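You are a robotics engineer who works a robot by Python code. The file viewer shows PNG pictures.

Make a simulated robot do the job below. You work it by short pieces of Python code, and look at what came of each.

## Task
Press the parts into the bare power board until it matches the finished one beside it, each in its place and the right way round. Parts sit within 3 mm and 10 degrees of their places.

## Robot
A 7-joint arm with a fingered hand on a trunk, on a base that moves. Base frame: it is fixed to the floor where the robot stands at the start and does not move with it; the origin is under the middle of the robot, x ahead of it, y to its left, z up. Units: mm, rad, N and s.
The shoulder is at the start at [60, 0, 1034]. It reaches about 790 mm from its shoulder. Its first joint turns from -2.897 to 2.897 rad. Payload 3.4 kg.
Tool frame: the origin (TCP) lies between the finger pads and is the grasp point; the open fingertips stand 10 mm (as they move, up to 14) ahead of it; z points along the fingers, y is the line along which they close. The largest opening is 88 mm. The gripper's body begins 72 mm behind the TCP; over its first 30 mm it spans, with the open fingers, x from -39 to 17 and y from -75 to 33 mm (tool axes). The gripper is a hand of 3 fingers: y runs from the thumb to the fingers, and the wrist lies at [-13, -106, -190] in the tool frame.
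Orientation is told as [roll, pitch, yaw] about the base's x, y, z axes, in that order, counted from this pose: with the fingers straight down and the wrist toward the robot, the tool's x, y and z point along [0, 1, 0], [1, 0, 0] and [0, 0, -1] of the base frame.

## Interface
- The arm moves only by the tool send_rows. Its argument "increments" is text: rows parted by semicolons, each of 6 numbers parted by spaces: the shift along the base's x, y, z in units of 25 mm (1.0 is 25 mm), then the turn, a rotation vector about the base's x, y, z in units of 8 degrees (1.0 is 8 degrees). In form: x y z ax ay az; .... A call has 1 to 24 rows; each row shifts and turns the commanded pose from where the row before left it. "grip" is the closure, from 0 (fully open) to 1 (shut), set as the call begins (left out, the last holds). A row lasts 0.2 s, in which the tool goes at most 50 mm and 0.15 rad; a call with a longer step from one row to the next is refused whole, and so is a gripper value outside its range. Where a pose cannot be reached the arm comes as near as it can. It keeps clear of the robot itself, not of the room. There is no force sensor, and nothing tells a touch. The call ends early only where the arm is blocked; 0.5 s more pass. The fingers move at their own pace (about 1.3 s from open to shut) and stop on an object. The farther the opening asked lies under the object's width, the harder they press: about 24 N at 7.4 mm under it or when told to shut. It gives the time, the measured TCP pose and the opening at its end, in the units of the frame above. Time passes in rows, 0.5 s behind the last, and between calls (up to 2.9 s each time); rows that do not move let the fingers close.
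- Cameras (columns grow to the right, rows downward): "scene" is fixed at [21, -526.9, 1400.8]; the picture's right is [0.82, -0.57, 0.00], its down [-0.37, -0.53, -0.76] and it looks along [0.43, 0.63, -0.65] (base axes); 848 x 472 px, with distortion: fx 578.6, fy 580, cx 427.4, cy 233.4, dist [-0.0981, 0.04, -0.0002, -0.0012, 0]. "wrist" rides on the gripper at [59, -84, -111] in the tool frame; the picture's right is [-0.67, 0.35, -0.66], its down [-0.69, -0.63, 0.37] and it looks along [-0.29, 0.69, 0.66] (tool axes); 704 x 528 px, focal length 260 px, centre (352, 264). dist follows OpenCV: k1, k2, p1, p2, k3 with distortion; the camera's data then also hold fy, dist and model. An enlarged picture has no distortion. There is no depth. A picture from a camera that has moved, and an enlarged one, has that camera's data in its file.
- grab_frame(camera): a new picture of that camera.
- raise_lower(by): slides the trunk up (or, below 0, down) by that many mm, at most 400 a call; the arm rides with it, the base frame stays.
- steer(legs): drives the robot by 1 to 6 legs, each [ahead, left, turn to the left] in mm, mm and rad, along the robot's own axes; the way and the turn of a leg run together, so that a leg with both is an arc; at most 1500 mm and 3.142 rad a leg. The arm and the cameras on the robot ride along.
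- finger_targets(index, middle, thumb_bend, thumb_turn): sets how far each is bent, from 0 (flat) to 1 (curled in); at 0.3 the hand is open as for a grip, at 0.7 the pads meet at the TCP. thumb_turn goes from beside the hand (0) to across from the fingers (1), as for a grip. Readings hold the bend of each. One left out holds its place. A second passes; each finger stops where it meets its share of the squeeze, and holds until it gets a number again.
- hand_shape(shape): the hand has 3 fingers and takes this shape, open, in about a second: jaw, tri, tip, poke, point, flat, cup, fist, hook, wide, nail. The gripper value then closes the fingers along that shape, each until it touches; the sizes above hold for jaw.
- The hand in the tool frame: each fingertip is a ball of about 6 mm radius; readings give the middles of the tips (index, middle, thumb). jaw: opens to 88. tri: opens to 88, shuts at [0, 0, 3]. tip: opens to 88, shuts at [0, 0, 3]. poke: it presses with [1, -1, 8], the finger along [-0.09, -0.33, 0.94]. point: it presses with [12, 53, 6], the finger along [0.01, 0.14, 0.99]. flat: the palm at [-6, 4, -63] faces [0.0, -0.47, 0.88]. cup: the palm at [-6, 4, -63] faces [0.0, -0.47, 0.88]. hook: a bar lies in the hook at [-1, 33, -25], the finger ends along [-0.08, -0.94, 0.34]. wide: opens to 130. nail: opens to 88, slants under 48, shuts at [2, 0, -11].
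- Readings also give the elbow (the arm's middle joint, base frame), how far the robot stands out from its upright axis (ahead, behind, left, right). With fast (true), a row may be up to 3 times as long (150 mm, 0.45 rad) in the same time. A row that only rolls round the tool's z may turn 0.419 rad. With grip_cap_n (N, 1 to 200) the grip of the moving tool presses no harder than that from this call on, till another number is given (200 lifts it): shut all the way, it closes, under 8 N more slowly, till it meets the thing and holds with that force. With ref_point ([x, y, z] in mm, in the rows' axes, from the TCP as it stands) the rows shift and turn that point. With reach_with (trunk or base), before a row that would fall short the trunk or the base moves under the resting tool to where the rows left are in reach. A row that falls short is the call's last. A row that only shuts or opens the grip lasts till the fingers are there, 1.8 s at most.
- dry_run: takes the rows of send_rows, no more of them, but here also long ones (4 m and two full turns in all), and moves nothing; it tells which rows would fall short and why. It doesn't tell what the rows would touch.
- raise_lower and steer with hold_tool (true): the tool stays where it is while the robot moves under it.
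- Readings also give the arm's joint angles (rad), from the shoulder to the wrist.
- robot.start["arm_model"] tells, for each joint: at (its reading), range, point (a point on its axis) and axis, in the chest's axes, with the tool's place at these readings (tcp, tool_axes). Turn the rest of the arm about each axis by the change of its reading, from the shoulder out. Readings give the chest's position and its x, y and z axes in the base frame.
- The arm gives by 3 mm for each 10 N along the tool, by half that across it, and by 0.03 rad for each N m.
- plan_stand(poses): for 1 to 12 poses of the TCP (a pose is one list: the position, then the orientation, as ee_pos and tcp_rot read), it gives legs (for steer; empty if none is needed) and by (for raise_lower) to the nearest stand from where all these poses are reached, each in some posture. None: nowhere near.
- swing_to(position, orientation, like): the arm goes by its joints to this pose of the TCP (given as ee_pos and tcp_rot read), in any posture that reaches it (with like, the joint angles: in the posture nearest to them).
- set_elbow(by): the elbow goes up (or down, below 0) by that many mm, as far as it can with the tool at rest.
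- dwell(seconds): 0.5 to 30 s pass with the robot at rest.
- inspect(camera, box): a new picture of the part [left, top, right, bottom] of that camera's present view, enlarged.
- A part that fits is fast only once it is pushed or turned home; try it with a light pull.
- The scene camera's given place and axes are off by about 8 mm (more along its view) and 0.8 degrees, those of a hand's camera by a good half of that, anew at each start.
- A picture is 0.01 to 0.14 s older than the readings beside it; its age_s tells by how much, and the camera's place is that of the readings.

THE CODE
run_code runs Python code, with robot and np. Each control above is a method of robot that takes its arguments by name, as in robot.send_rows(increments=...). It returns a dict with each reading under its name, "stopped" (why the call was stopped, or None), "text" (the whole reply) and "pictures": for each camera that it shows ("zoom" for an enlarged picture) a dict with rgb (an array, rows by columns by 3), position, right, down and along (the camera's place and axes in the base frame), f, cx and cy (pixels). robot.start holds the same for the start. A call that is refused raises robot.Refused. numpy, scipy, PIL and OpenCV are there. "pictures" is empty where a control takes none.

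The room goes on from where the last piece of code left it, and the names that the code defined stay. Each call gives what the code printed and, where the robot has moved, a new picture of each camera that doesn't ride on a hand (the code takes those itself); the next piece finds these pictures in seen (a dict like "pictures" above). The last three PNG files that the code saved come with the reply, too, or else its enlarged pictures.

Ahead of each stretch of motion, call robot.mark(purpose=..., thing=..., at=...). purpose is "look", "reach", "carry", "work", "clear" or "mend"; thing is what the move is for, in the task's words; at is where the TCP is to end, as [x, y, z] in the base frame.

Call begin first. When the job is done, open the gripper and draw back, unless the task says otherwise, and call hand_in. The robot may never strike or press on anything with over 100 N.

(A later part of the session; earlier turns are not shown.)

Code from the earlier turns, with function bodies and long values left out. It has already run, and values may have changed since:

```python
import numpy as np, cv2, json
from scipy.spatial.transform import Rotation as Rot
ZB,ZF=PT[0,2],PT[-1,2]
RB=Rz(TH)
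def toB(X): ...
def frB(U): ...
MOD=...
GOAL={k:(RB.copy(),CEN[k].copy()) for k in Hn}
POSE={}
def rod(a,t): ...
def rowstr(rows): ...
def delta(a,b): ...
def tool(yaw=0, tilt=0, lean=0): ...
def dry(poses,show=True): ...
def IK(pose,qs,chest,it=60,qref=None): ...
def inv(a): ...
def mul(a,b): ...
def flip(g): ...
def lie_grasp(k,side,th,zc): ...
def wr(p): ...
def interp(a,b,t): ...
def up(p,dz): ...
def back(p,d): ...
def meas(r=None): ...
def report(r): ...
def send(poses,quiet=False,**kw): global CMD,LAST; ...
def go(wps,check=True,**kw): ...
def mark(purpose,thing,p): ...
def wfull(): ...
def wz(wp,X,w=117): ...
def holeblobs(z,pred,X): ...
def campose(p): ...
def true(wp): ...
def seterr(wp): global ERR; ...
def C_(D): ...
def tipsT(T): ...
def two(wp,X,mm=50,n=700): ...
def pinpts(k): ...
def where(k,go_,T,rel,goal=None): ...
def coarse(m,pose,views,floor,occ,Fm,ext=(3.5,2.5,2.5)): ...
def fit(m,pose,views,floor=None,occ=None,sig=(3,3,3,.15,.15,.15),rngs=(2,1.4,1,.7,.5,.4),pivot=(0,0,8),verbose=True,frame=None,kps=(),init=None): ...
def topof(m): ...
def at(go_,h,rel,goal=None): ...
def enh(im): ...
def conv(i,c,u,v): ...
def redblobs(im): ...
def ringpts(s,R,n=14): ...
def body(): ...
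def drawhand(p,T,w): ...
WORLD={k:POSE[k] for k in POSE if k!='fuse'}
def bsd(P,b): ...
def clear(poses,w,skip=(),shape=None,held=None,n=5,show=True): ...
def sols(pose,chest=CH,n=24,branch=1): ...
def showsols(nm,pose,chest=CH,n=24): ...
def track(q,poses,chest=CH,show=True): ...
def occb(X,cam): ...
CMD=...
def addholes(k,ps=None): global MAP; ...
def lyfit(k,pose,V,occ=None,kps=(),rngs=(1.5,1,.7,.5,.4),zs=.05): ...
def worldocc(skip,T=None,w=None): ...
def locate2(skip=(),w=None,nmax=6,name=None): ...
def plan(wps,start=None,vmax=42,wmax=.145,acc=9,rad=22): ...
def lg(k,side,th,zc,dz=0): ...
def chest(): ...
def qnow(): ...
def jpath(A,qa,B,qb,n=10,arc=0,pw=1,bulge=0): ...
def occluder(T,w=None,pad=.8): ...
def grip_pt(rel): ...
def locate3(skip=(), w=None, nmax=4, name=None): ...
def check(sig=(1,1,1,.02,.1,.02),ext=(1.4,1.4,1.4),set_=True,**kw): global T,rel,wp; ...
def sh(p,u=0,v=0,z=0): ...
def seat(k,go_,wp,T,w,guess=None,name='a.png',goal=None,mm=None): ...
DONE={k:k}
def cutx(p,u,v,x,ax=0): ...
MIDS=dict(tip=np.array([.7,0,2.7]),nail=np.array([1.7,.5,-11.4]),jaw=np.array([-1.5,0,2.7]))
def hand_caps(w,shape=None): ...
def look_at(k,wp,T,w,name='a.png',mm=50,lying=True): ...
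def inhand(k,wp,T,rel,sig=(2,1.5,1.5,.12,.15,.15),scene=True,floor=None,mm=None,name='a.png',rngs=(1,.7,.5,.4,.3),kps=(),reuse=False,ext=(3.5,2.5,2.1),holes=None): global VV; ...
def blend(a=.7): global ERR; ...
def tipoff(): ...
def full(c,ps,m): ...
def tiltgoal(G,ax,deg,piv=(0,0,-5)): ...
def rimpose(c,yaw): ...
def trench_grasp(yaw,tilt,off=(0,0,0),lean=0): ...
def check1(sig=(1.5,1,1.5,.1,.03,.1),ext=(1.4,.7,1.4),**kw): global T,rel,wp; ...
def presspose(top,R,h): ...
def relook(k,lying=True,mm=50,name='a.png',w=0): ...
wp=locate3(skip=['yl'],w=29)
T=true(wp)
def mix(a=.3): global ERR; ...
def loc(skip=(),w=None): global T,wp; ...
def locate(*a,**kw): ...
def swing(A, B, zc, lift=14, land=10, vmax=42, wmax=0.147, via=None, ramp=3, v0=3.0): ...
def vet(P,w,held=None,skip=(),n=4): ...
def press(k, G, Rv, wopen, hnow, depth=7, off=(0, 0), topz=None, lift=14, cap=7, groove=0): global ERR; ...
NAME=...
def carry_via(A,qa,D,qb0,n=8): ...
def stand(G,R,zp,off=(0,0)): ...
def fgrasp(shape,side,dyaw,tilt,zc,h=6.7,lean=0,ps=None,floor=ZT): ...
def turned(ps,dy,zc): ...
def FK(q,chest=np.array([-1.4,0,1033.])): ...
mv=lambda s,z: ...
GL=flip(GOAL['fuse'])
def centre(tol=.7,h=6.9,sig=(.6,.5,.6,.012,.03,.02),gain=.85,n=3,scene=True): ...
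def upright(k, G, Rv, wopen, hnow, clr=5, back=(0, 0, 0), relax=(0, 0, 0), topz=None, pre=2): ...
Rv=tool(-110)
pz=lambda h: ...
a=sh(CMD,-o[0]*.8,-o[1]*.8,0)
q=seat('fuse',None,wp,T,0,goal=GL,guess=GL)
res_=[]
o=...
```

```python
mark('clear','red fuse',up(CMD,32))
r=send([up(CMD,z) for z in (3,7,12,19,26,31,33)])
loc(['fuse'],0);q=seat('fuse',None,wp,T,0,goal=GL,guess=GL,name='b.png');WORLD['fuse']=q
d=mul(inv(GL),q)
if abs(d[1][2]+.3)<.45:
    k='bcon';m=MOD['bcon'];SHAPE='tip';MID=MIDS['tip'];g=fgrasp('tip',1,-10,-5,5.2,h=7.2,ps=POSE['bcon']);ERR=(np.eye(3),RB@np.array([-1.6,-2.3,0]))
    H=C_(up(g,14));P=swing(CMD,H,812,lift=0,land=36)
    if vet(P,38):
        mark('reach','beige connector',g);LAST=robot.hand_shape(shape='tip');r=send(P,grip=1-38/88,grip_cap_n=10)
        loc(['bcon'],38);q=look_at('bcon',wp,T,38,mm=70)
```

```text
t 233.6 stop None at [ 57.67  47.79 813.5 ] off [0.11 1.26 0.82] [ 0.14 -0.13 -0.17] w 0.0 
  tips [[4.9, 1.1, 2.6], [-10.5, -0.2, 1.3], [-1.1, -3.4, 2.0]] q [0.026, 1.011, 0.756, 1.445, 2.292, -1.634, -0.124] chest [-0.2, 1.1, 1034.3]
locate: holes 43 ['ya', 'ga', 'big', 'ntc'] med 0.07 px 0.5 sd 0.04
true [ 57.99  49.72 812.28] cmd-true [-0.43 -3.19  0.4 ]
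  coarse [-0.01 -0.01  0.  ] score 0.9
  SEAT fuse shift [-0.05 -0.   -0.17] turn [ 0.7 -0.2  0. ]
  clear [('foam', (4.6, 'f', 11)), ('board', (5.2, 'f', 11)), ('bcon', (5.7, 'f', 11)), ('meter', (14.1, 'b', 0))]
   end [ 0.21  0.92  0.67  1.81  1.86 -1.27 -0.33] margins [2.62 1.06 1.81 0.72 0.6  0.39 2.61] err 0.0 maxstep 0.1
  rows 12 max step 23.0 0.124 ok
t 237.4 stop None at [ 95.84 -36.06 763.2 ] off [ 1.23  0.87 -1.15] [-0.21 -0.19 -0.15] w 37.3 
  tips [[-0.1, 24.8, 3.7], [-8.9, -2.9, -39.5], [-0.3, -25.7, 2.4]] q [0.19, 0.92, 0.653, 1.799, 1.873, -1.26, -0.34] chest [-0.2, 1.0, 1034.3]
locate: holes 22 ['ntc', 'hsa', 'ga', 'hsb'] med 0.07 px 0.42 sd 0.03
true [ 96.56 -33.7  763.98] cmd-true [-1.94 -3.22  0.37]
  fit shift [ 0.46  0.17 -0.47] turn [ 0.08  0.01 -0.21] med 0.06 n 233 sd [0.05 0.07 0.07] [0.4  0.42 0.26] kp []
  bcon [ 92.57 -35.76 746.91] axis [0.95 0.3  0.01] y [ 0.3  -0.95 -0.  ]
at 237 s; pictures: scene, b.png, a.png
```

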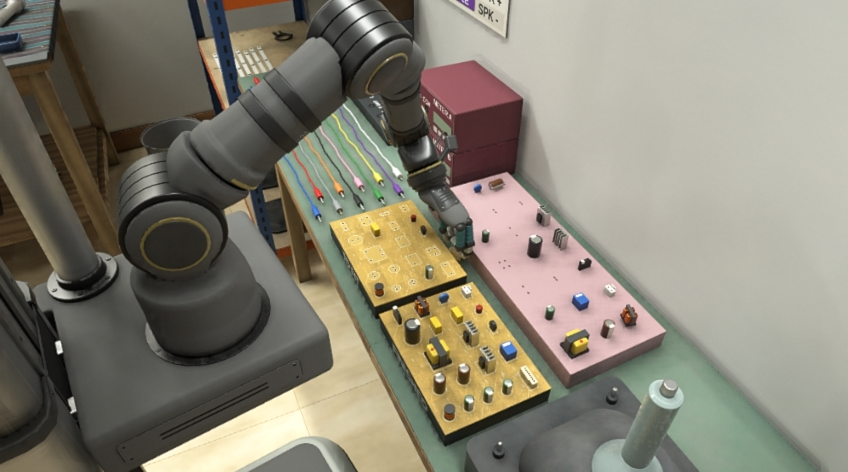

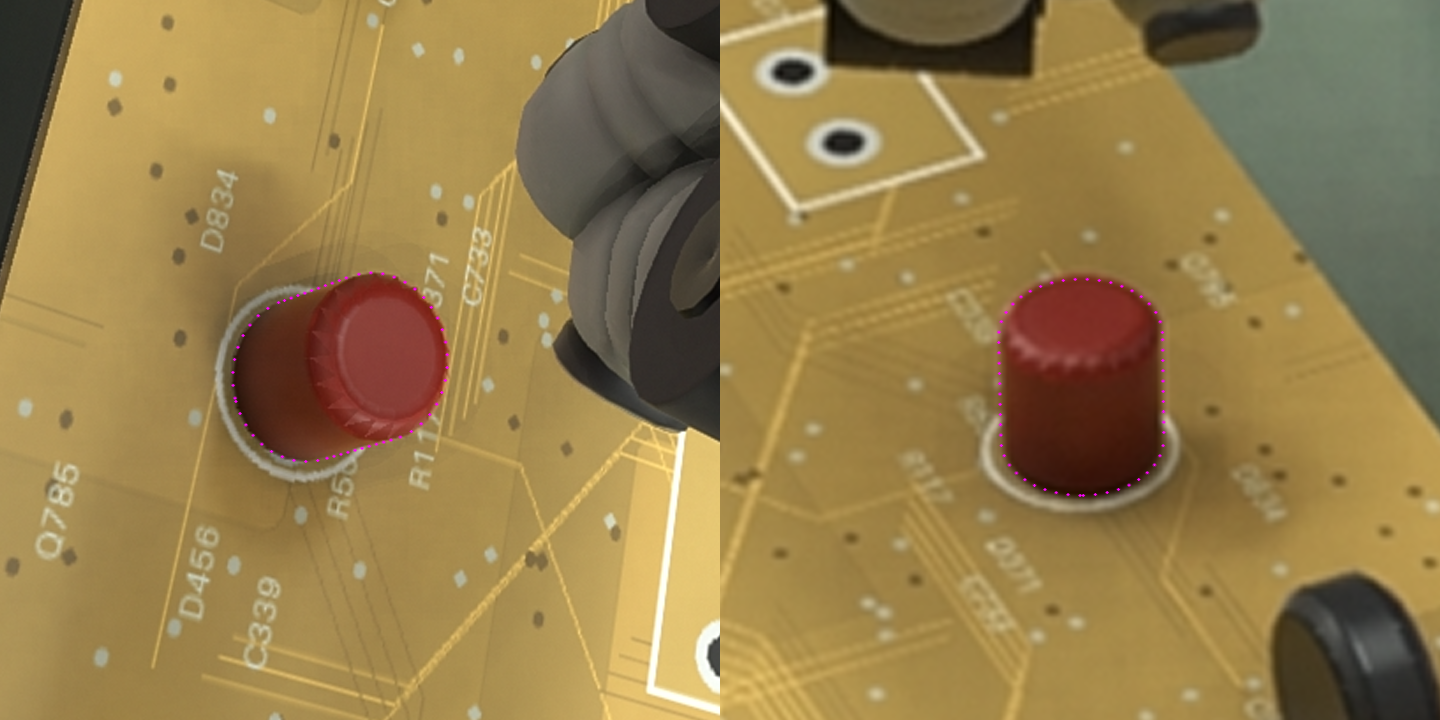

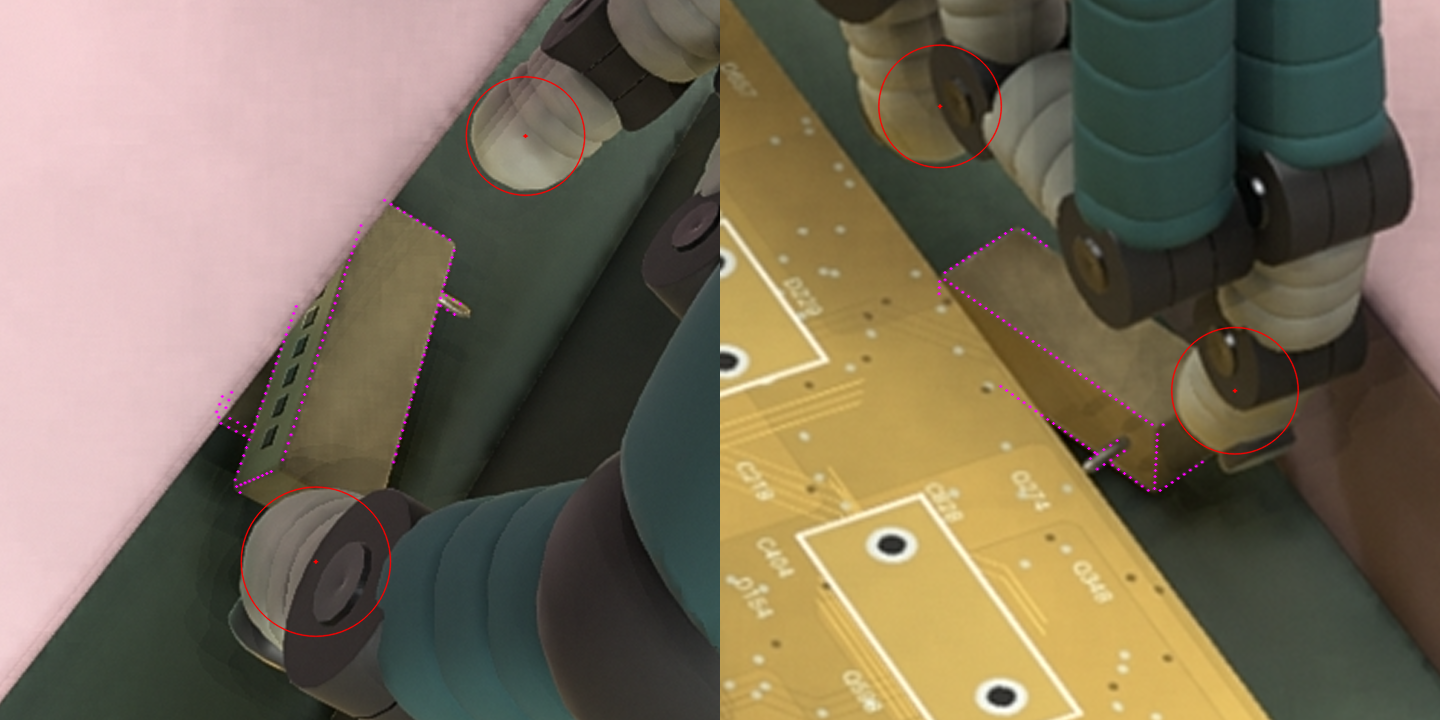

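```python
POSE['bcon']=q;WORLD['bcon']=q;g=fgrasp('tip',1,-9,-5,5.3,h=6.9,ps=q);mix(.5);clear(g,38,skip=['bench'])
r=go([(C_(g),5)])
r=send([CMD]*3,grip=1,grip_cap_n=7)
WH=28;WORLD.pop('bcon');loc();print((T[1]-g[1])@g[0])
rel=inhand('bcon',wp,T,mul(inv(T),turned(q,-4,5.3)),ext=(1.4,2.1,1.4),mm=52);grip_pt(rel);pp=mul(T,rel);print(toB(pp[1]),pp[0].T@RB)
```

```text
clear [('foam', (0.8, 'f', 0)), ('bcon', (2.4, 'f', 0)), ('board', (3.6, 'f', 0)), ('ntc', (18.2, 'f', 0)), ('ga', (25.8, 'f', 0))]
t 238.3 stop None at [ 98.24 -35.18 749.2 ] off [ 2.96  1.57 -1.18] [-0.08 -0.14  0.14] w 37.3 
  tips [[-0.1, 24.8, 3.7], [-8.9, -2.9, -39.5], [-0.3, -25.7, 2.4]] q [0.173, 0.956, 0.632, 1.785, 1.841, -1.243, -0.33] chest [-0.3, 1.0, 1034.3]
t 239.8 stop None at [ 98.55 -35.23 749.3 ] off [ 3.27  1.52 -1.08] [-0.08 -0.14  0.14] w 24.6 
  tips [[-0.4, 16.7, 3.0], [-7.0, -3.1, -44.8], [0.0, -21.0, 3.1]] q [0.173, 0.956, 0.632, 1.785, 1.84, -1.241, -0.33] chest [-0.3, 1.0, 1034.3]
locate: holes 14 ['ntc', 'hsa', 'ga', 'hsb'] med 0.07 px 0.54 sd 0.04
true [ 98.28 -32.9  749.65] cmd-true [-3.   -3.85  0.73]
[ 1.73 -1.13  0.55]
  coarse [ 0.35 -1.4  -0.35] score 0.58
  fit shift [ 0.2  -1.81  0.1 ] turn [-0.8  -0.85 -1.92] med 0.06 n 167 sd [0.07 0.09 0.09] [0.53 0.69 0.35] kp []
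  pinch point in the part [0.12 0.81 6.75]
[ 92.49 -33.8  746.96] [[ 0.01  0.01  1.  ]
 [ 0.27 -0.96  0.01]
 [ 0.96  0.27 -0.01]]
at 240 s; pictures: scene, a.png
```

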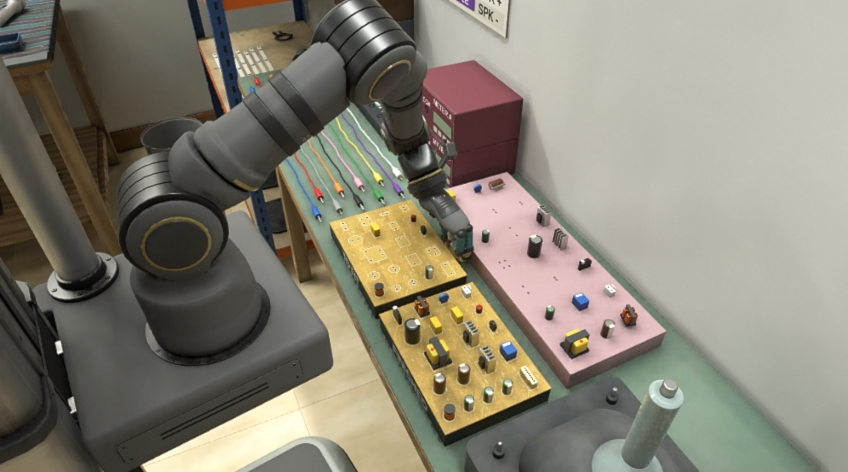

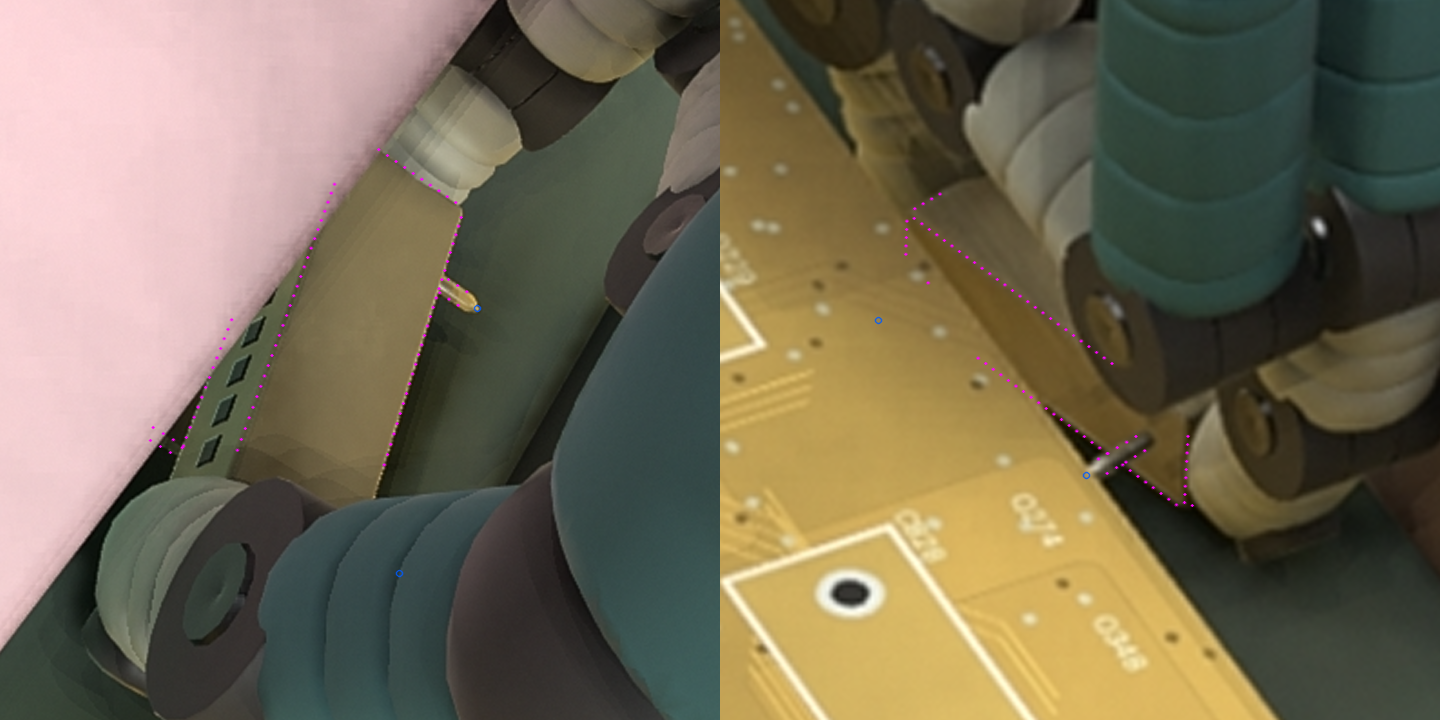

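```python
a0=np.degrees(np.arctan2(*(pp[0][:,2]@RB)[[1,0]]));S0=turned(pp,115-a0,5.5);S0=(S0[0],frB(np.array([48,-42,ZB+6.45]))-S0[0][:,2]*5.5)
g2=fgrasp('tip',1,0,46,6.3,ps=S0,floor=ZB,h=7.0);clear(g2,38)
r2=mul(inv(g2),S0);clear(mul(up(GOAL['bcon'],1),inv(r2)),38)
ERR=(np.eye(3),RB@np.array([-1.4,-2.4,0]));D=C_(mul(up(S0,3),inv(rel)))
A=sh(CMD,-1,0,2);P=[A]+swing(A,D,798,lift=38,land=4)
if vet(P,28,('bcon',rel)):
    mark('carry','beige connector',D);r=send(P)
    loc();rel=inhand('bcon',wp,T,rel,ext=(1.4,1.4,1.4),mm=52);grip_pt(rel);pp=mul(T,rel);print(toB(pp[1]),pp[0].T@RB)
```

```text
clear [('board', (0.7, 'f', 0)), ('ntc', (12.3, 'f', 0)), ('gl', (21.1, 'f', 0)), ('bench', (30.7, 'f', 0)), ('foam', (33.9, 'f', 0))]
  clear [('board', (0.4, 'f', 0)), ('fin', (12.1, 'f', 0)), ('big', (17.3, 'b', 0)), ('fin_wcon', (18.0, 'f', 0)), ('ga', (18.1, 'b', 0))]
  clear [('board', (1.6, 'p', 0)), ('bench', (2.6, 'f', 0)), ('foam', (3.8, 'f', 0)), ('ntc', (18.5, 'f', 0))]
   end [ 0.87  0.59  0.8   2.45  0.24 -0.33 -0.68] margins [1.98 1.12 1.73 0.1  0.96 0.73 2.33] err 0.0 maxstep 0.2
  rows 23 max step 11.0 0.145 ok
t 244.8 stop None at [ 46.63 -43.07 781.1 ] off [-0.46  0.75 -1.61] [-0.15  0.15 -0.12] w 24.8 
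  tips [[0.7, 17.3, 4.0], [-6.9, -1.7, -49.2], [-1.0, -20.5, 1.9]] q [0.864, 0.59, 0.801, 2.445, 0.262, -0.332, -0.688] chest [-0.5, 0.6, 1034.1]
locate: holes 40 ['gl', 'fin_wcon', 'fuse', 'ntc'] med 0.1 px 0.14 sd 0.03
true [ 47.35 -42.4  781.43] cmd-true [-0.26 -1.41  1.28]
  coarse [ 0.35  0.   -0.35] score 0.71
  fit shift [ 0.21 -0.07 -0.26] turn [ 0.41 -0.69  0.86] med 0.05 n 324 sd [0.03 0.07 0.06] [0.33 0.43 0.21] kp []
  pinch point in the part [-0.17  0.85  6.56]
[ 48.95 -47.85 779.11] [[-0.01  0.02  1.  ]
 [ 0.91  0.41 -0.  ]
 [-0.41  0.91 -0.02]]
at 245 s; pictures: scene, a.png
```

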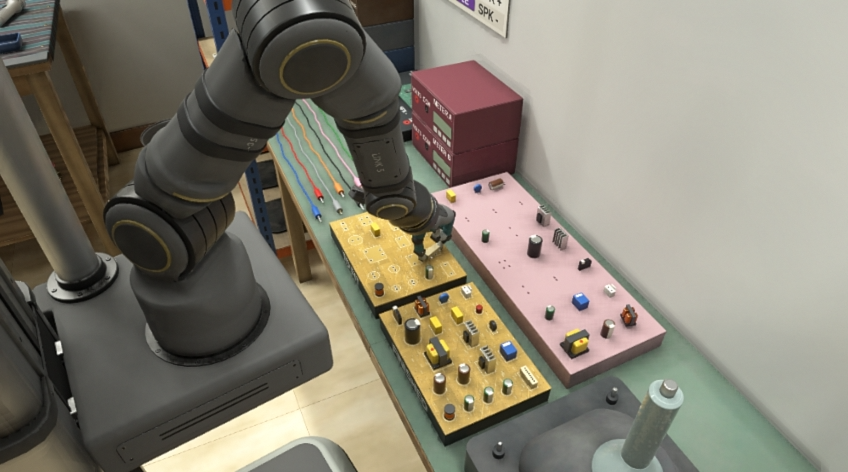

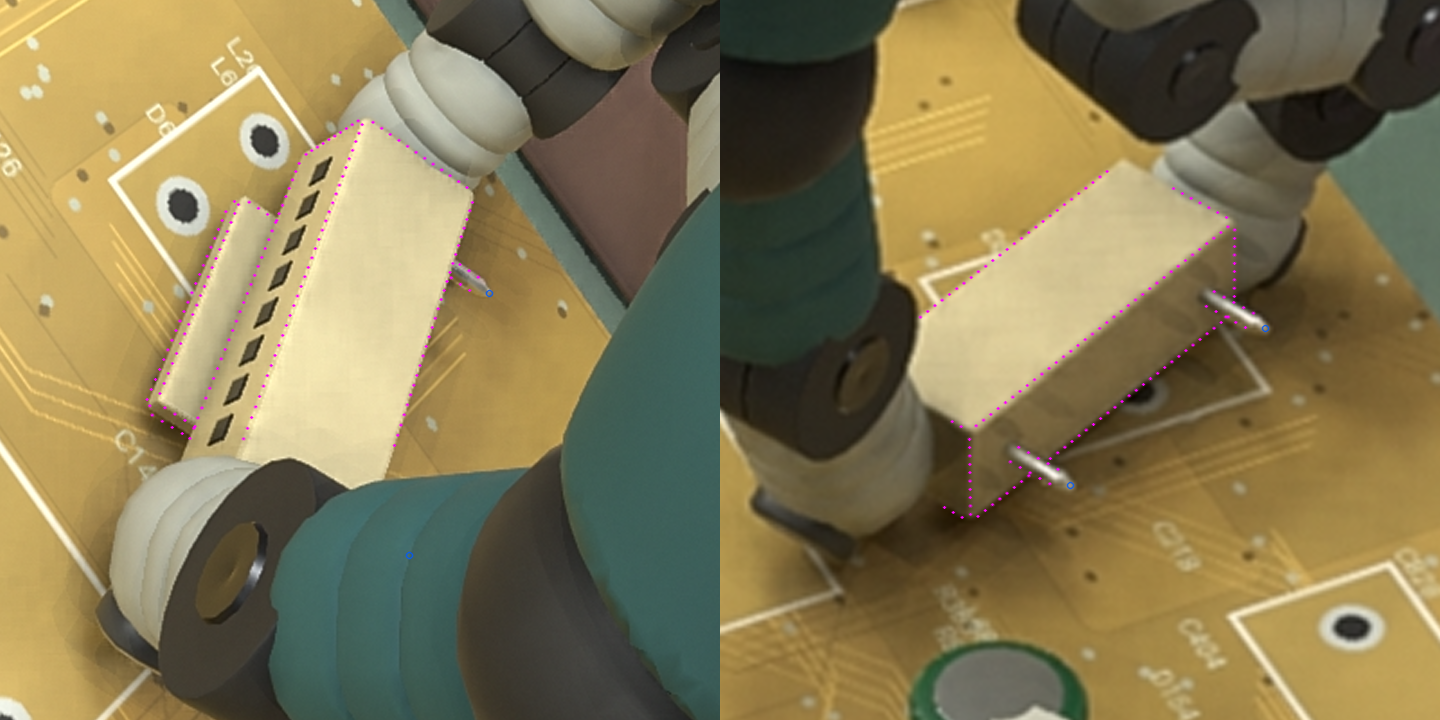

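```python
dz=ZB+6.5-pp[1][2];S0=up(pp,dz);mix(.3)
g2=fgrasp('tip',1,0,46,7.2,ps=S0,floor=ZB,h=7.2)
mark('reach','beige connector',g2)
r=send([up(CMD,dz-.3)],quiet=True)
A=CMD;B=C_(g2)
P=[A,up(A,.5)]+[up(interp(A,B,t),1.2*np.sin(np.pi*t)) for t in (.07,.21,.37,.53,.69,.85,.96,1)]
if vet(P,38):
    r=send(P,grip=1-38/88)
    loc(w=38);print((T[1]-g2[1])@g2[0]);POSE['bcon']=S0;q=look_at('bcon',wp,T,38,mm=64);grip_pt(mul(inv(T),q))
```

```text
clear [('board', (0.5, 'f', 0)), ('ntc', (13.4, 'f', 9)), ('gl', (17.5, 'f', 0)), ('bench', (30.5, 'f', 0))]
   end [-0.06  0.69  0.45  2.39  1.03 -1.16 -1.32] margins [1.99 1.37 1.76 0.08 1.83 0.85 1.68] err 0.0 maxstep 0.19
  rows 10 max step 0.7 0.143 ok
t 248.8 stop None at [ 46.5  -40.25 780.8 ] off [1.8  1.31 0.11] [ 0.    0.06 -0.13] w 36.7 
  tips [[0.2, 24.5, 3.9], [-7.2, -2.7, -40.0], [-0.9, -25.8, 2.9]] q [-0.033, 0.702, 0.475, 2.384, 1.03, -1.166, -1.34] chest [-0.5, 1.1, 1034.4]
locate: holes 29 ['yl', 'fuse', 'ntc', 'gl'] med 0.11 px 0.28 sd 0.02
true [ 46.72 -40.66 781.21] cmd-true [-2.02 -0.9  -0.52]
[-1.63  0.9   0.08]
  fit shift [ 0.65 -0.4   0.14] turn [-0.16 -1.    0.79] med 0.06 n 377 sd [0.04 0.06 0.03] [0.18 0.3  0.23] kp []
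  bcon [ 49.16 -47.05 777.  ] axis [-0.42  0.91 -0.  ] y [0.91 0.42 0.  ]
  pinch point in the part [1.85 0.46 5.36]
at 249 s; pictures: scene, a.png
```

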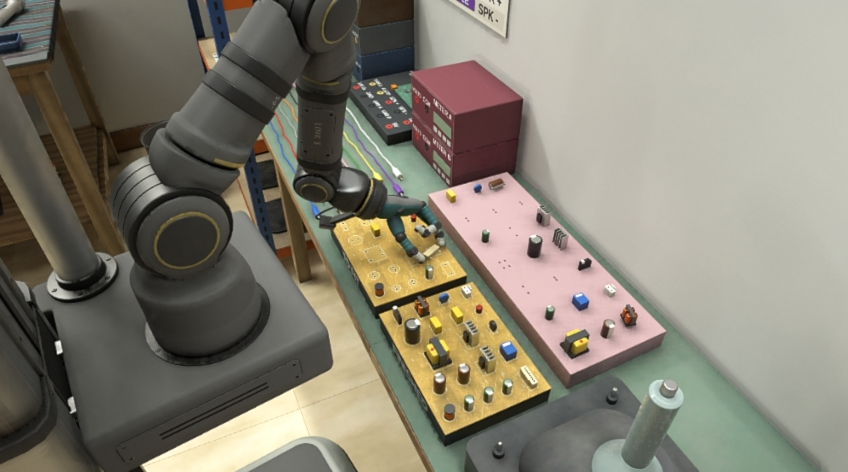

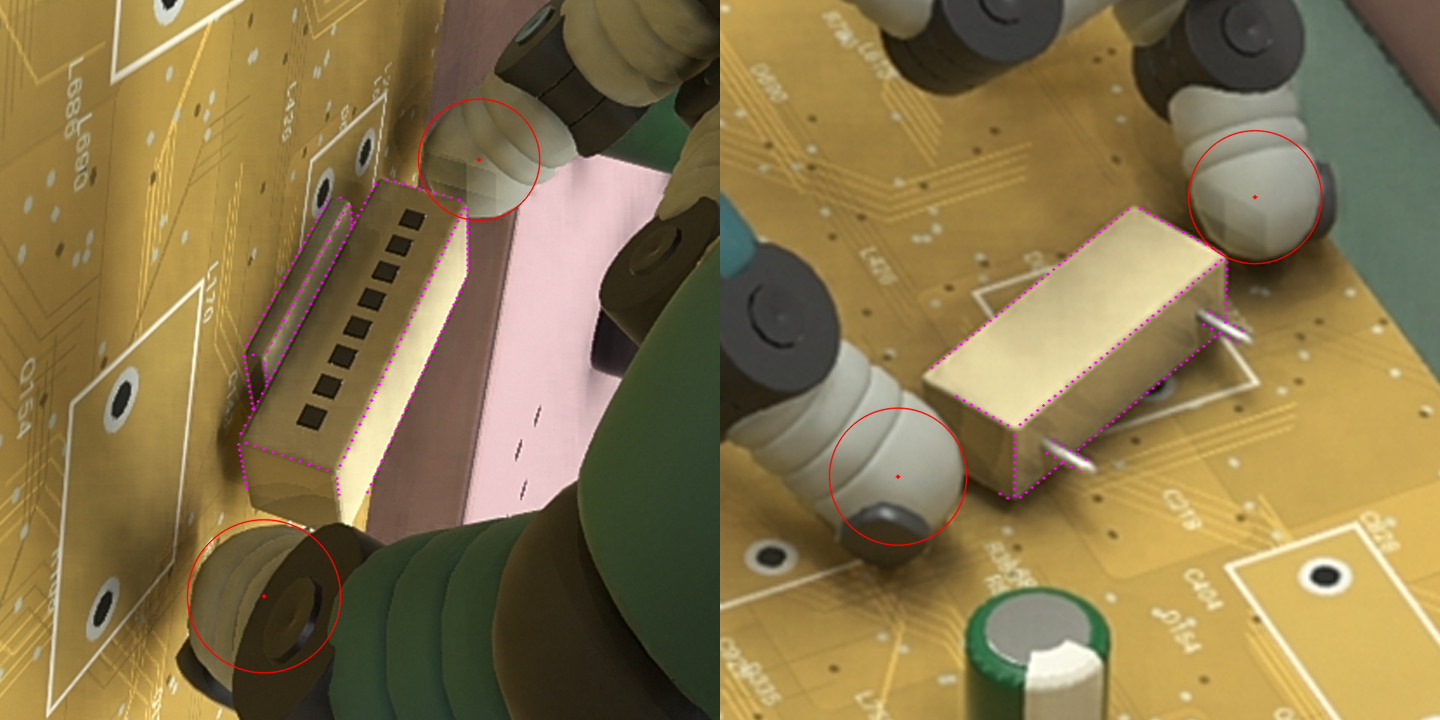

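```python
a=(CMD[0],CMD[1]+q[0]@np.array([-1.6,-.2,2.0]))
send([a],quiet=True);r=send([a]*3,grip=1,grip_cap_n=8)
loc();rel=inhand('bcon',wp,T,mul(inv(T),q),ext=(1.4,2.1,1.4),mm=52,name='b.png');grip_pt(rel)
GL=GOAL['bcon'];ERR=(np.eye(3),RB@np.array([-1.5,-2.2,0]));A=CMD;D=at(None,8.6,rel,GL);print(D[0].T@RB)
via,qb=carry_via(A,qnow(),D,[.41,1.07,.1,1.46,.69,1.48,-1.59]);P=swing(A,D,815,lift=10,land=4,via=via);print(qb)
if vet(P,28,(k,rel)):
    mark('carry','beige connector',D);r=send(P)
    d=check(sig=(1,1,1,.03,.1,.03),mm=52);print(tipoff())
```

```text
t 250.9 stop None at [ 45.2  -37.72 778.7 ] off [ 1.52  2.12 -0.39] [-0.02  0.11 -0.24] w 25.9 
  tips [[-0.5, 17.6, 3.4], [-6.4, -2.5, -46.2], [-0.2, -22.2, 1.9]] q [-0.038, 0.712, 0.475, 2.379, 1.031, -1.169, -1.339] chest [-0.5, 1.0, 1034.4]
locate: holes 7 ['yl', 'fuse', 'gl', 'ntc'] med 0.16 px 3.83 sd 0.09
true [ 47.27 -36.42 779.25] cmd-true [-3.59 -3.42 -0.16]
  coarse [ 0.7   0.   -0.35] score 0.76
  fit shift [ 0.74  0.02 -0.54] turn [-0.07  1.37  0.31] med 0.03 n 310 sd [0.04 0.09 0.04] [0.22 0.38 0.27] kp []
  pinch point in the part [0.04 2.82 8.11]
[[-0.72 -0.    0.69]
 [ 0.01  1.    0.02]
 [-0.69  0.02 -0.72]]
[ 0.34  1.16  0.11  1.18  0.49  1.59 -1.6 ]
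  clear [('board', (1.5, 'f', 0)), ('ntc', (12.3, 'f', 0)), ('gl', (21.0, 'p', 20)), ('fin', (21.8, 'f', 20))]
   end [ 0.31  1.16  0.06  1.18  0.53  1.6  -1.62] margins [2.53 0.9  2.02 0.1  1.76 0.4  1.27] err 0.0 maxstep 0.27
  rows 21 max step 13.0 0.147 ok
t 255.5 stop None at [ 60.98 -80.21 787.3 ] off [ 2.84  1.63 -1.39] [-0.13 -0.15 -0.14] w 25.4 
  tips [[-0.5, 17.6, 3.4], [-7.0, -2.2, -49.1], [-0.2, -22.2, 1.9]] q [0.276, 1.168, 0.007, 1.168, 0.574, 1.62, -1.637] chest [-0.2, 0.5, 1034.4]
locate: holes 58 ['fin_y1', 'fin_wcon', 'fin_bdisc', 'fin_choke'] med 0.1 px 0.08 sd 0.07
true [ 60.52 -79.95 787.54] cmd-true [-2.38 -1.89  1.16] [0.12 0.08 0.12] meas-true [ 0.46 -0.26 -0.24]
  coarse [ 0.35  1.4  -0.35] score 0.7
  fit shift [ 0.27  1.73 -0.3 ] turn [-1.34  0.14 -0.37] med 0.05 n 351 sd [0.05 0.1  0.06] [0.35 0.34 0.34] kp []
  pinch point in the part [0.03 1.09 7.72]
  part from goal: shift [0.87 1.57 7.81] turn [ 1.1   0.06 -0.78] pin tips off [[1.01, 1.68, 8.03], [0.71, 1.69, 7.61]]
[0.86 1.68 7.82]
at 256 s; pictures: scene, b.png, a.png
```

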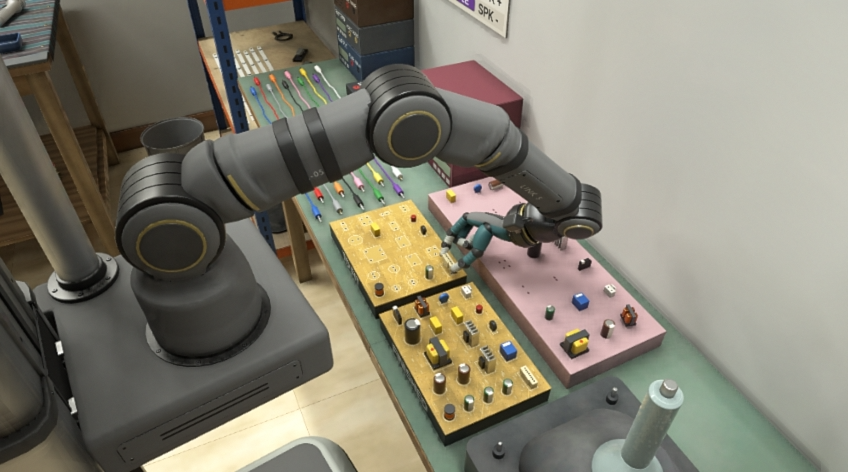

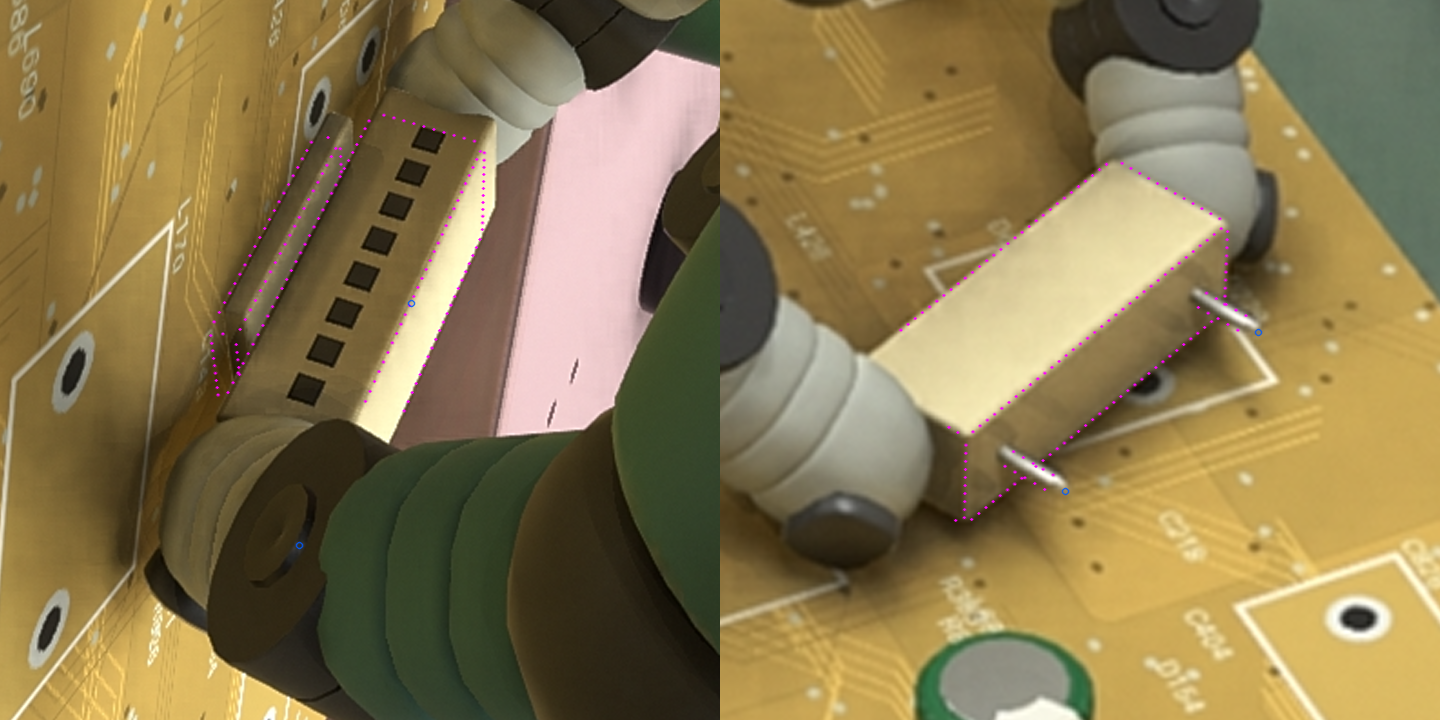

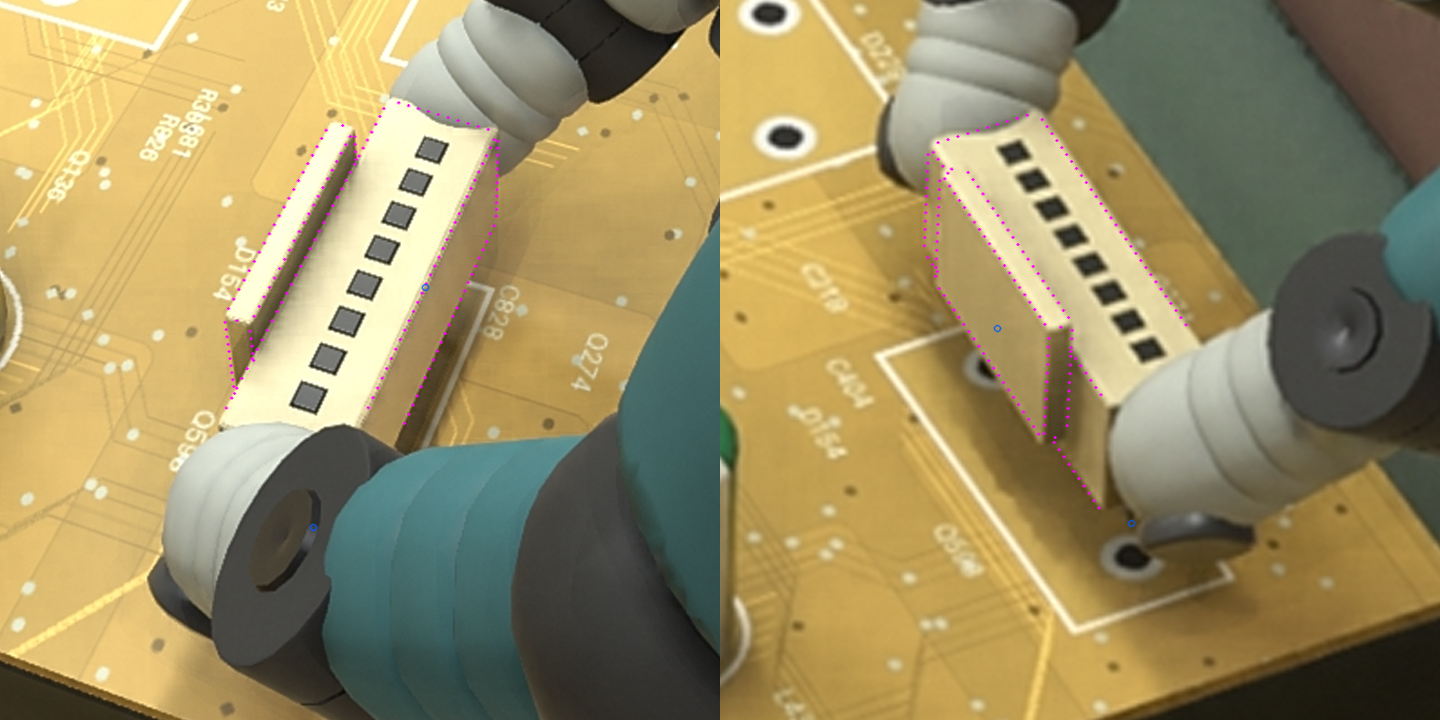

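```python
_locate3=locate3
def locate3(skip=(),w=None,nmax=4,name=None):
    global locate
    import io,contextlib
    b=io.StringIO()
    with contextlib.redirect_stdout(b): wp=_locate3(skip,w,nmax)
    t=b.getvalue();px=t.split('px')[1].split()[0]
    if px!='None' and float(px)>1.3:
        keep=locate;locate=lambda **kw:None
        try: wp=_locate3(skip,w,nmax)
        finally: locate=keep
    else: print(t,end='')
    return wp
def correction(h,gain=.85,rot=1.):
    pp=mul(T,rel);P_=pinpts(k).mean(0);tip=pp[0]@P_+pp[1];o=tipoff()
    dR=Rot.from_rotvec(rot*Rot.from_matrix(GL[0]@pp[0].T).as_rotvec()).as_matrix();dt=dR@(T[1]-tip)+tip-T[1]+RB@np.array([-o[0]*gain,-o[1]*gain,min(h-o[2],1)])
    return dR@CMD[0],CMD[1]+dt
def worst():
    pp=mul(T,rel);P_=pinpts(k);E=((P_@pp[0].T+pp[1])-(P_@GL[0].T+GL[1]))@RB;return np.linalg.norm(E[:,:2],axis=1).max()
def centre(tol=.7,h=7,sig=(.6,.5,.6,.015,.03,.02),gain=.85,n=3,**kw):
    o=tipoff()
    for i in range(n):
        if worst()<tol and o[2]<8.2: break
        B=correction(h,gain);nn=int(np.ceil(np.linalg.norm(B[1]-CMD[1])/3.5));send([interp(CMD,B,(j+1)/nn) for j in range(nn)],quiet=True)
        check(sig=sig,ext=None,name='b.png',**kw);o=tipoff();print('   tips',o,'worst',worst().round(2))
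    return o
def push(to=-1.5,cap=None,step=1.7,**kw):
    o=tipoff();mark('work',NAME[k],at(None,0,rel,GL));a=sh(CMD,-o[0]*.5,-o[1]*.5,0);n=int(np.ceil((o[2]-to)/step))
    send([up(a,-z) for z in np.linspace(0,o[2]-to,n+1)[1:]],**({'grip_cap_n':cap} if cap else {}))
    d=check(sig=(1,.8,1.5,.05,.08,.05),ext=(1.4,.7,2.1),set_=False,**kw);print(tipoff());return d
o=centre(mm=52)
if worst()<.8: d=push(-1.5,mm=52)
```

```text
locate: holes 59 ['fin_y1', 'fin_wcon', 'fin_bdisc', 'fin_choke'] med 0.11 px 0.08 sd 0.07
true [ 59.84 -80.83 786.69] cmd-true [-2.46 -2.12  1.18] [-0.26 -0.09  0.22] meas-true [ 0.34 -0.72  1.31]
  fit shift [ 0.07  0.04 -0.08] turn [-0.09  0.4  -0.14] med 0.04 n 350 sd [0.05 0.09 0.05] [0.32 0.32 0.31] kp []
  pinch point in the part [0.03 1.05 7.61]
  part from goal: shift [0.14 0.61 7.08] turn [ 0.54  0.57 -0.07] pin tips off [[0.09, 0.66, 7.19], [0.06, 0.66, 6.98]]
   tips [0.08 0.66 7.08] worst 0.67
t 257.6 stop None at [ 58.68 -81.68 779.5 ] off [1.34 1.6  0.22] [-0.12  0.03  0.11] w 25.4 
  tips [[-0.2, 16.3, 2.7], [-7.0, -2.2, -49.1], [1.7, -20.5, 2.7]] q [0.265, 1.182, 0.002, 1.155, 0.559, 1.613, -1.635] chest [-0.5, 0.4, 1034.5]
locate: holes 59 ['fin_y1', 'fin_wcon', 'fin_bdisc', 'fin_choke'] med 0.1 px 0.07 sd 0.06
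true [ 58.96 -80.91 780.86] cmd-true [-1.61 -2.37 -1.58]
  coarse [ 1.05  0.   -0.35] score 0.64
  fit shift [ 1.27 -0.18 -0.84] turn [ 0.23 -5.05  0.49] med 0.05 n 355 sd [0.05 0.08 0.05] [0.32 0.34 0.29] kp []
  pinch point in the part [0.24 1.23 6.1 ]
  part from goal: shift [-0.39  0.21  2.78] turn [-0.36 -4.63  0.13] pin tips off [[0.08, 0.17, 2.73], [0.12, 0.17, 2.87]]
[0.1  0.17 2.8 ]
at 258 s; pictures: scene, b.png, a.png
```

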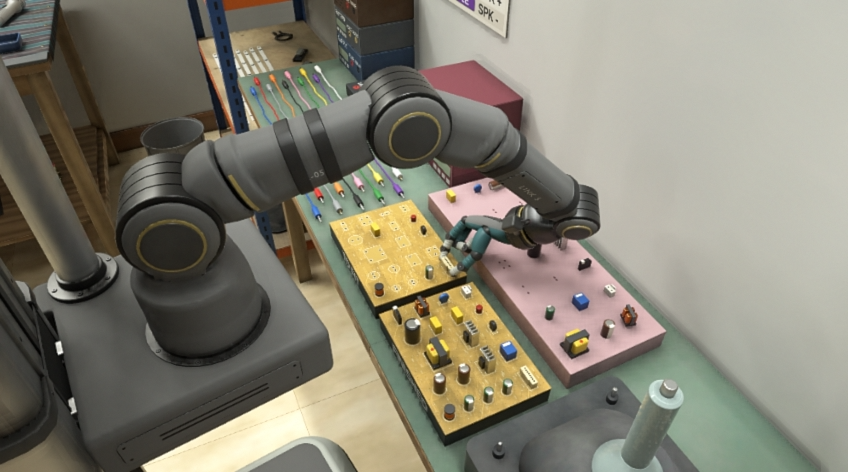

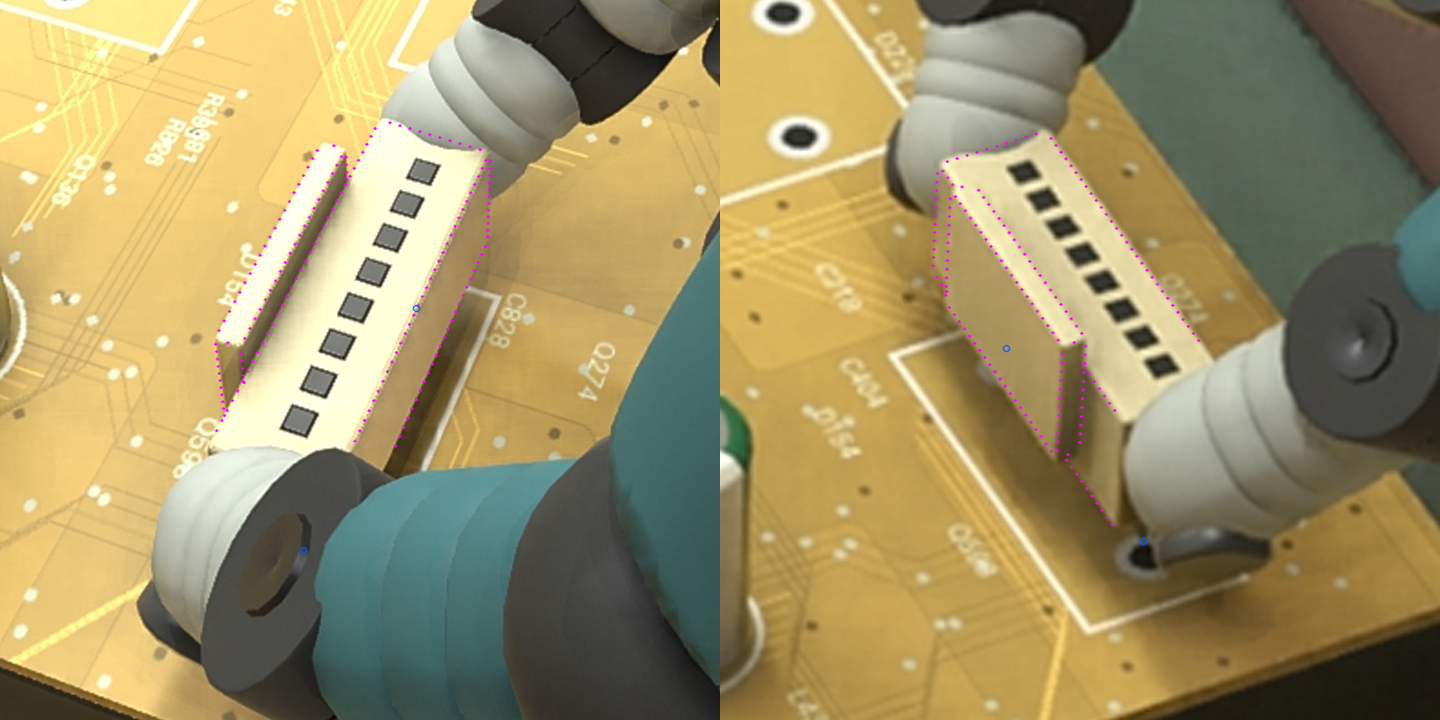

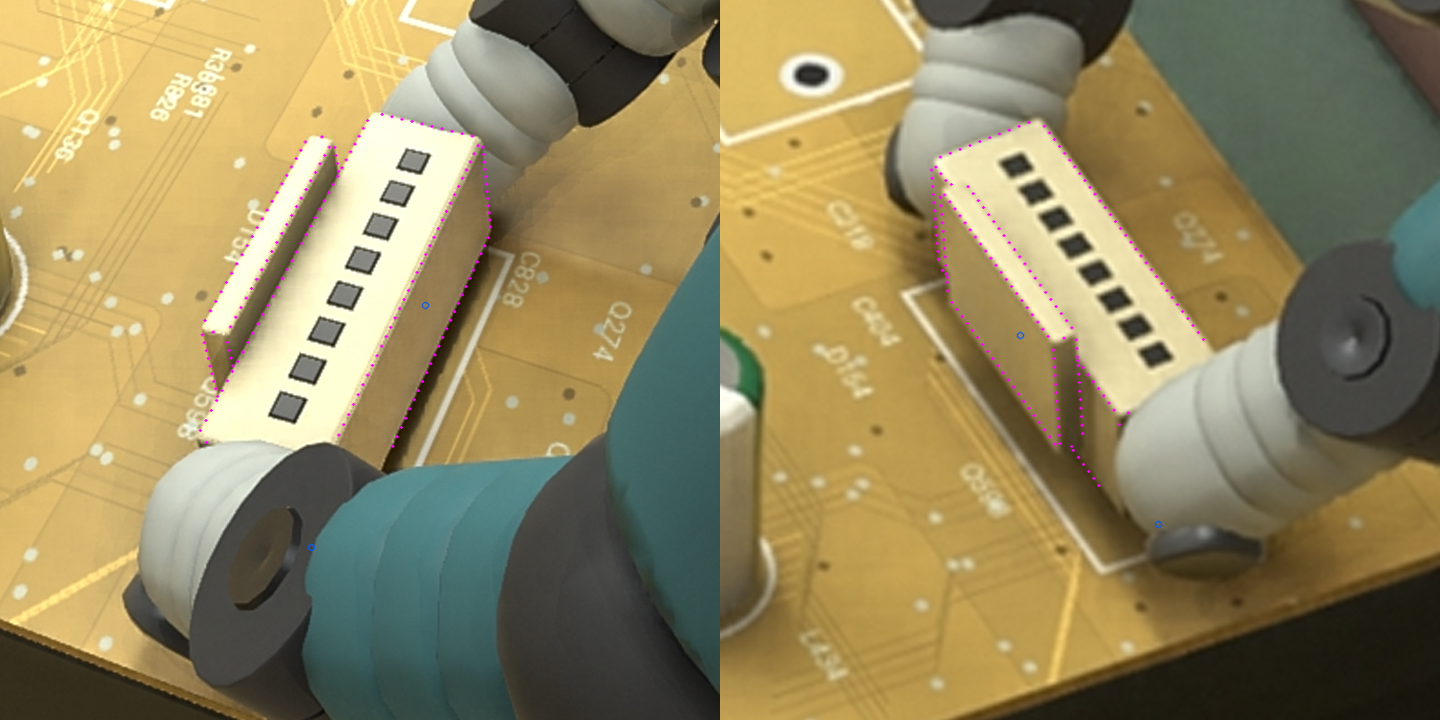

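```python
Rv=tool(90);ERR=(np.eye(3),RB@np.array([-1.8,-2.8,0.3]));WORLD['bcon']=mul(T,rel)
P=upright('bcon',sh(GL,.8,0,0),Rv,38,2.8,clr=4,relax=(0,0,2),pre=1)
if vet(P,38):
    mark('work','beige connector',P[-1]);r=send(P,grip=1-38/88)
    pz=lambda h:C_(presspose(GL[1]+RB@np.array([.8,0,11.]),Rv,6+h))
    r=send([pz(6.8)]*3,grip=1-8/88)
    loc(['bcon'],8);o=(T[1]-presspose(GL[1]+RB@np.array([.8,0,11.]),Rv,12.8)[1])@RB;print(o)
    a=sh(CMD,-o[0]*.7,-o[1]*.7,0);h0=6.8+o[2]
    r=send([up(a,h-h0) for h in (4.5,2,-.5,-3,-5.5,-8,-9,-9)])
    loc(['bcon'],8);q=seat('bcon',None,wp,T,8,goal=GL,mm=52);grip_pt(mul(inv(T),q))
```

```text
clear [('bcon', (2.0, 'f', 2)), ('board', (2.5, 'f', 0)), ('fin', (12.6, 'f', 0)), ('fin_wcon', (16.9, 'f', 0))]
   end [ 0.5   0.6   0.2   1.97  0.73  0.84 -2.31] margins [2.36 0.88 2.36 0.59 2.14 0.4  0.7 ] err 0.0 maxstep 0.15
  rows 8 max step 4.3 0.127 ok
t 259.7 stop None at [ 58.81 -84.49 800.7 ] off [1.89 0.72 0.18] [-0.11  0.17 -0.13] w 37.4 
  tips [[-0.4, 25.4, 3.4], [-6.7, -3.4, -40.1], [0.2, -25.8, 3.1]] q [0.403, 0.595, 0.103, 1.963, 0.789, 0.874, -2.337] chest [-0.7, 0.9, 1035.0]
t 260.9 stop None at [ 58.92 -83.87 798.2 ] off [1.99 1.35 0.88] [-0.06  0.29 -0.13] w 9.3 
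  tips [[1.3, 9.7, 3.4], [-8.4, -3.0, -39.5], [0.0, -11.0, 2.0]] q [0.403, 0.609, 0.105, 1.958, 0.789, 0.871, -2.34] chest [-0.7, 0.9, 1035.0]
locate: holes 71 ['fin_y2', 'fin_choke', 'fin_bdisc', 'fin_wcon'] med 0.09 px 0.24 sd 0.03
true [ 59.71 -82.93 797.07] cmd-true [-2.78 -2.29  0.25]
[ 0.98 -0.51  0.05]
t 263.1 stop None at [ 57.39 -85.72 789.2 ] off [ 1.15 -0.87  7.73] [-0.52  0.   -0.13] w 9.8 
  tips [[1.2, 3.4, 2.0], [-8.4, -2.5, -41.7], [-0.1, -10.7, 0.7]] q [0.405, 0.632, 0.106, 1.955, 0.791, 0.848, -2.353] chest [-2.3, -0.2, 1033.8]
locate: holes 68 ['fin_y2', 'fin_choke', 'fin_bdisc', 'fin_wcon'] med 0.08 px 0.23 sd 0.03
true [ 59.02 -85.89 788.74] cmd-true [-2.78  1.04 -7.27]
  coarse [-0.36 -0.01 -1.05] score 0.52
  SEAT bcon shift [-0.24  0.18 -0.82] turn [-0.18 -0.97 -0.29]
  pinch point in the part [ 1.63 -3.73 16.3 ]
at 263 s; pictures: scene, a.png
```

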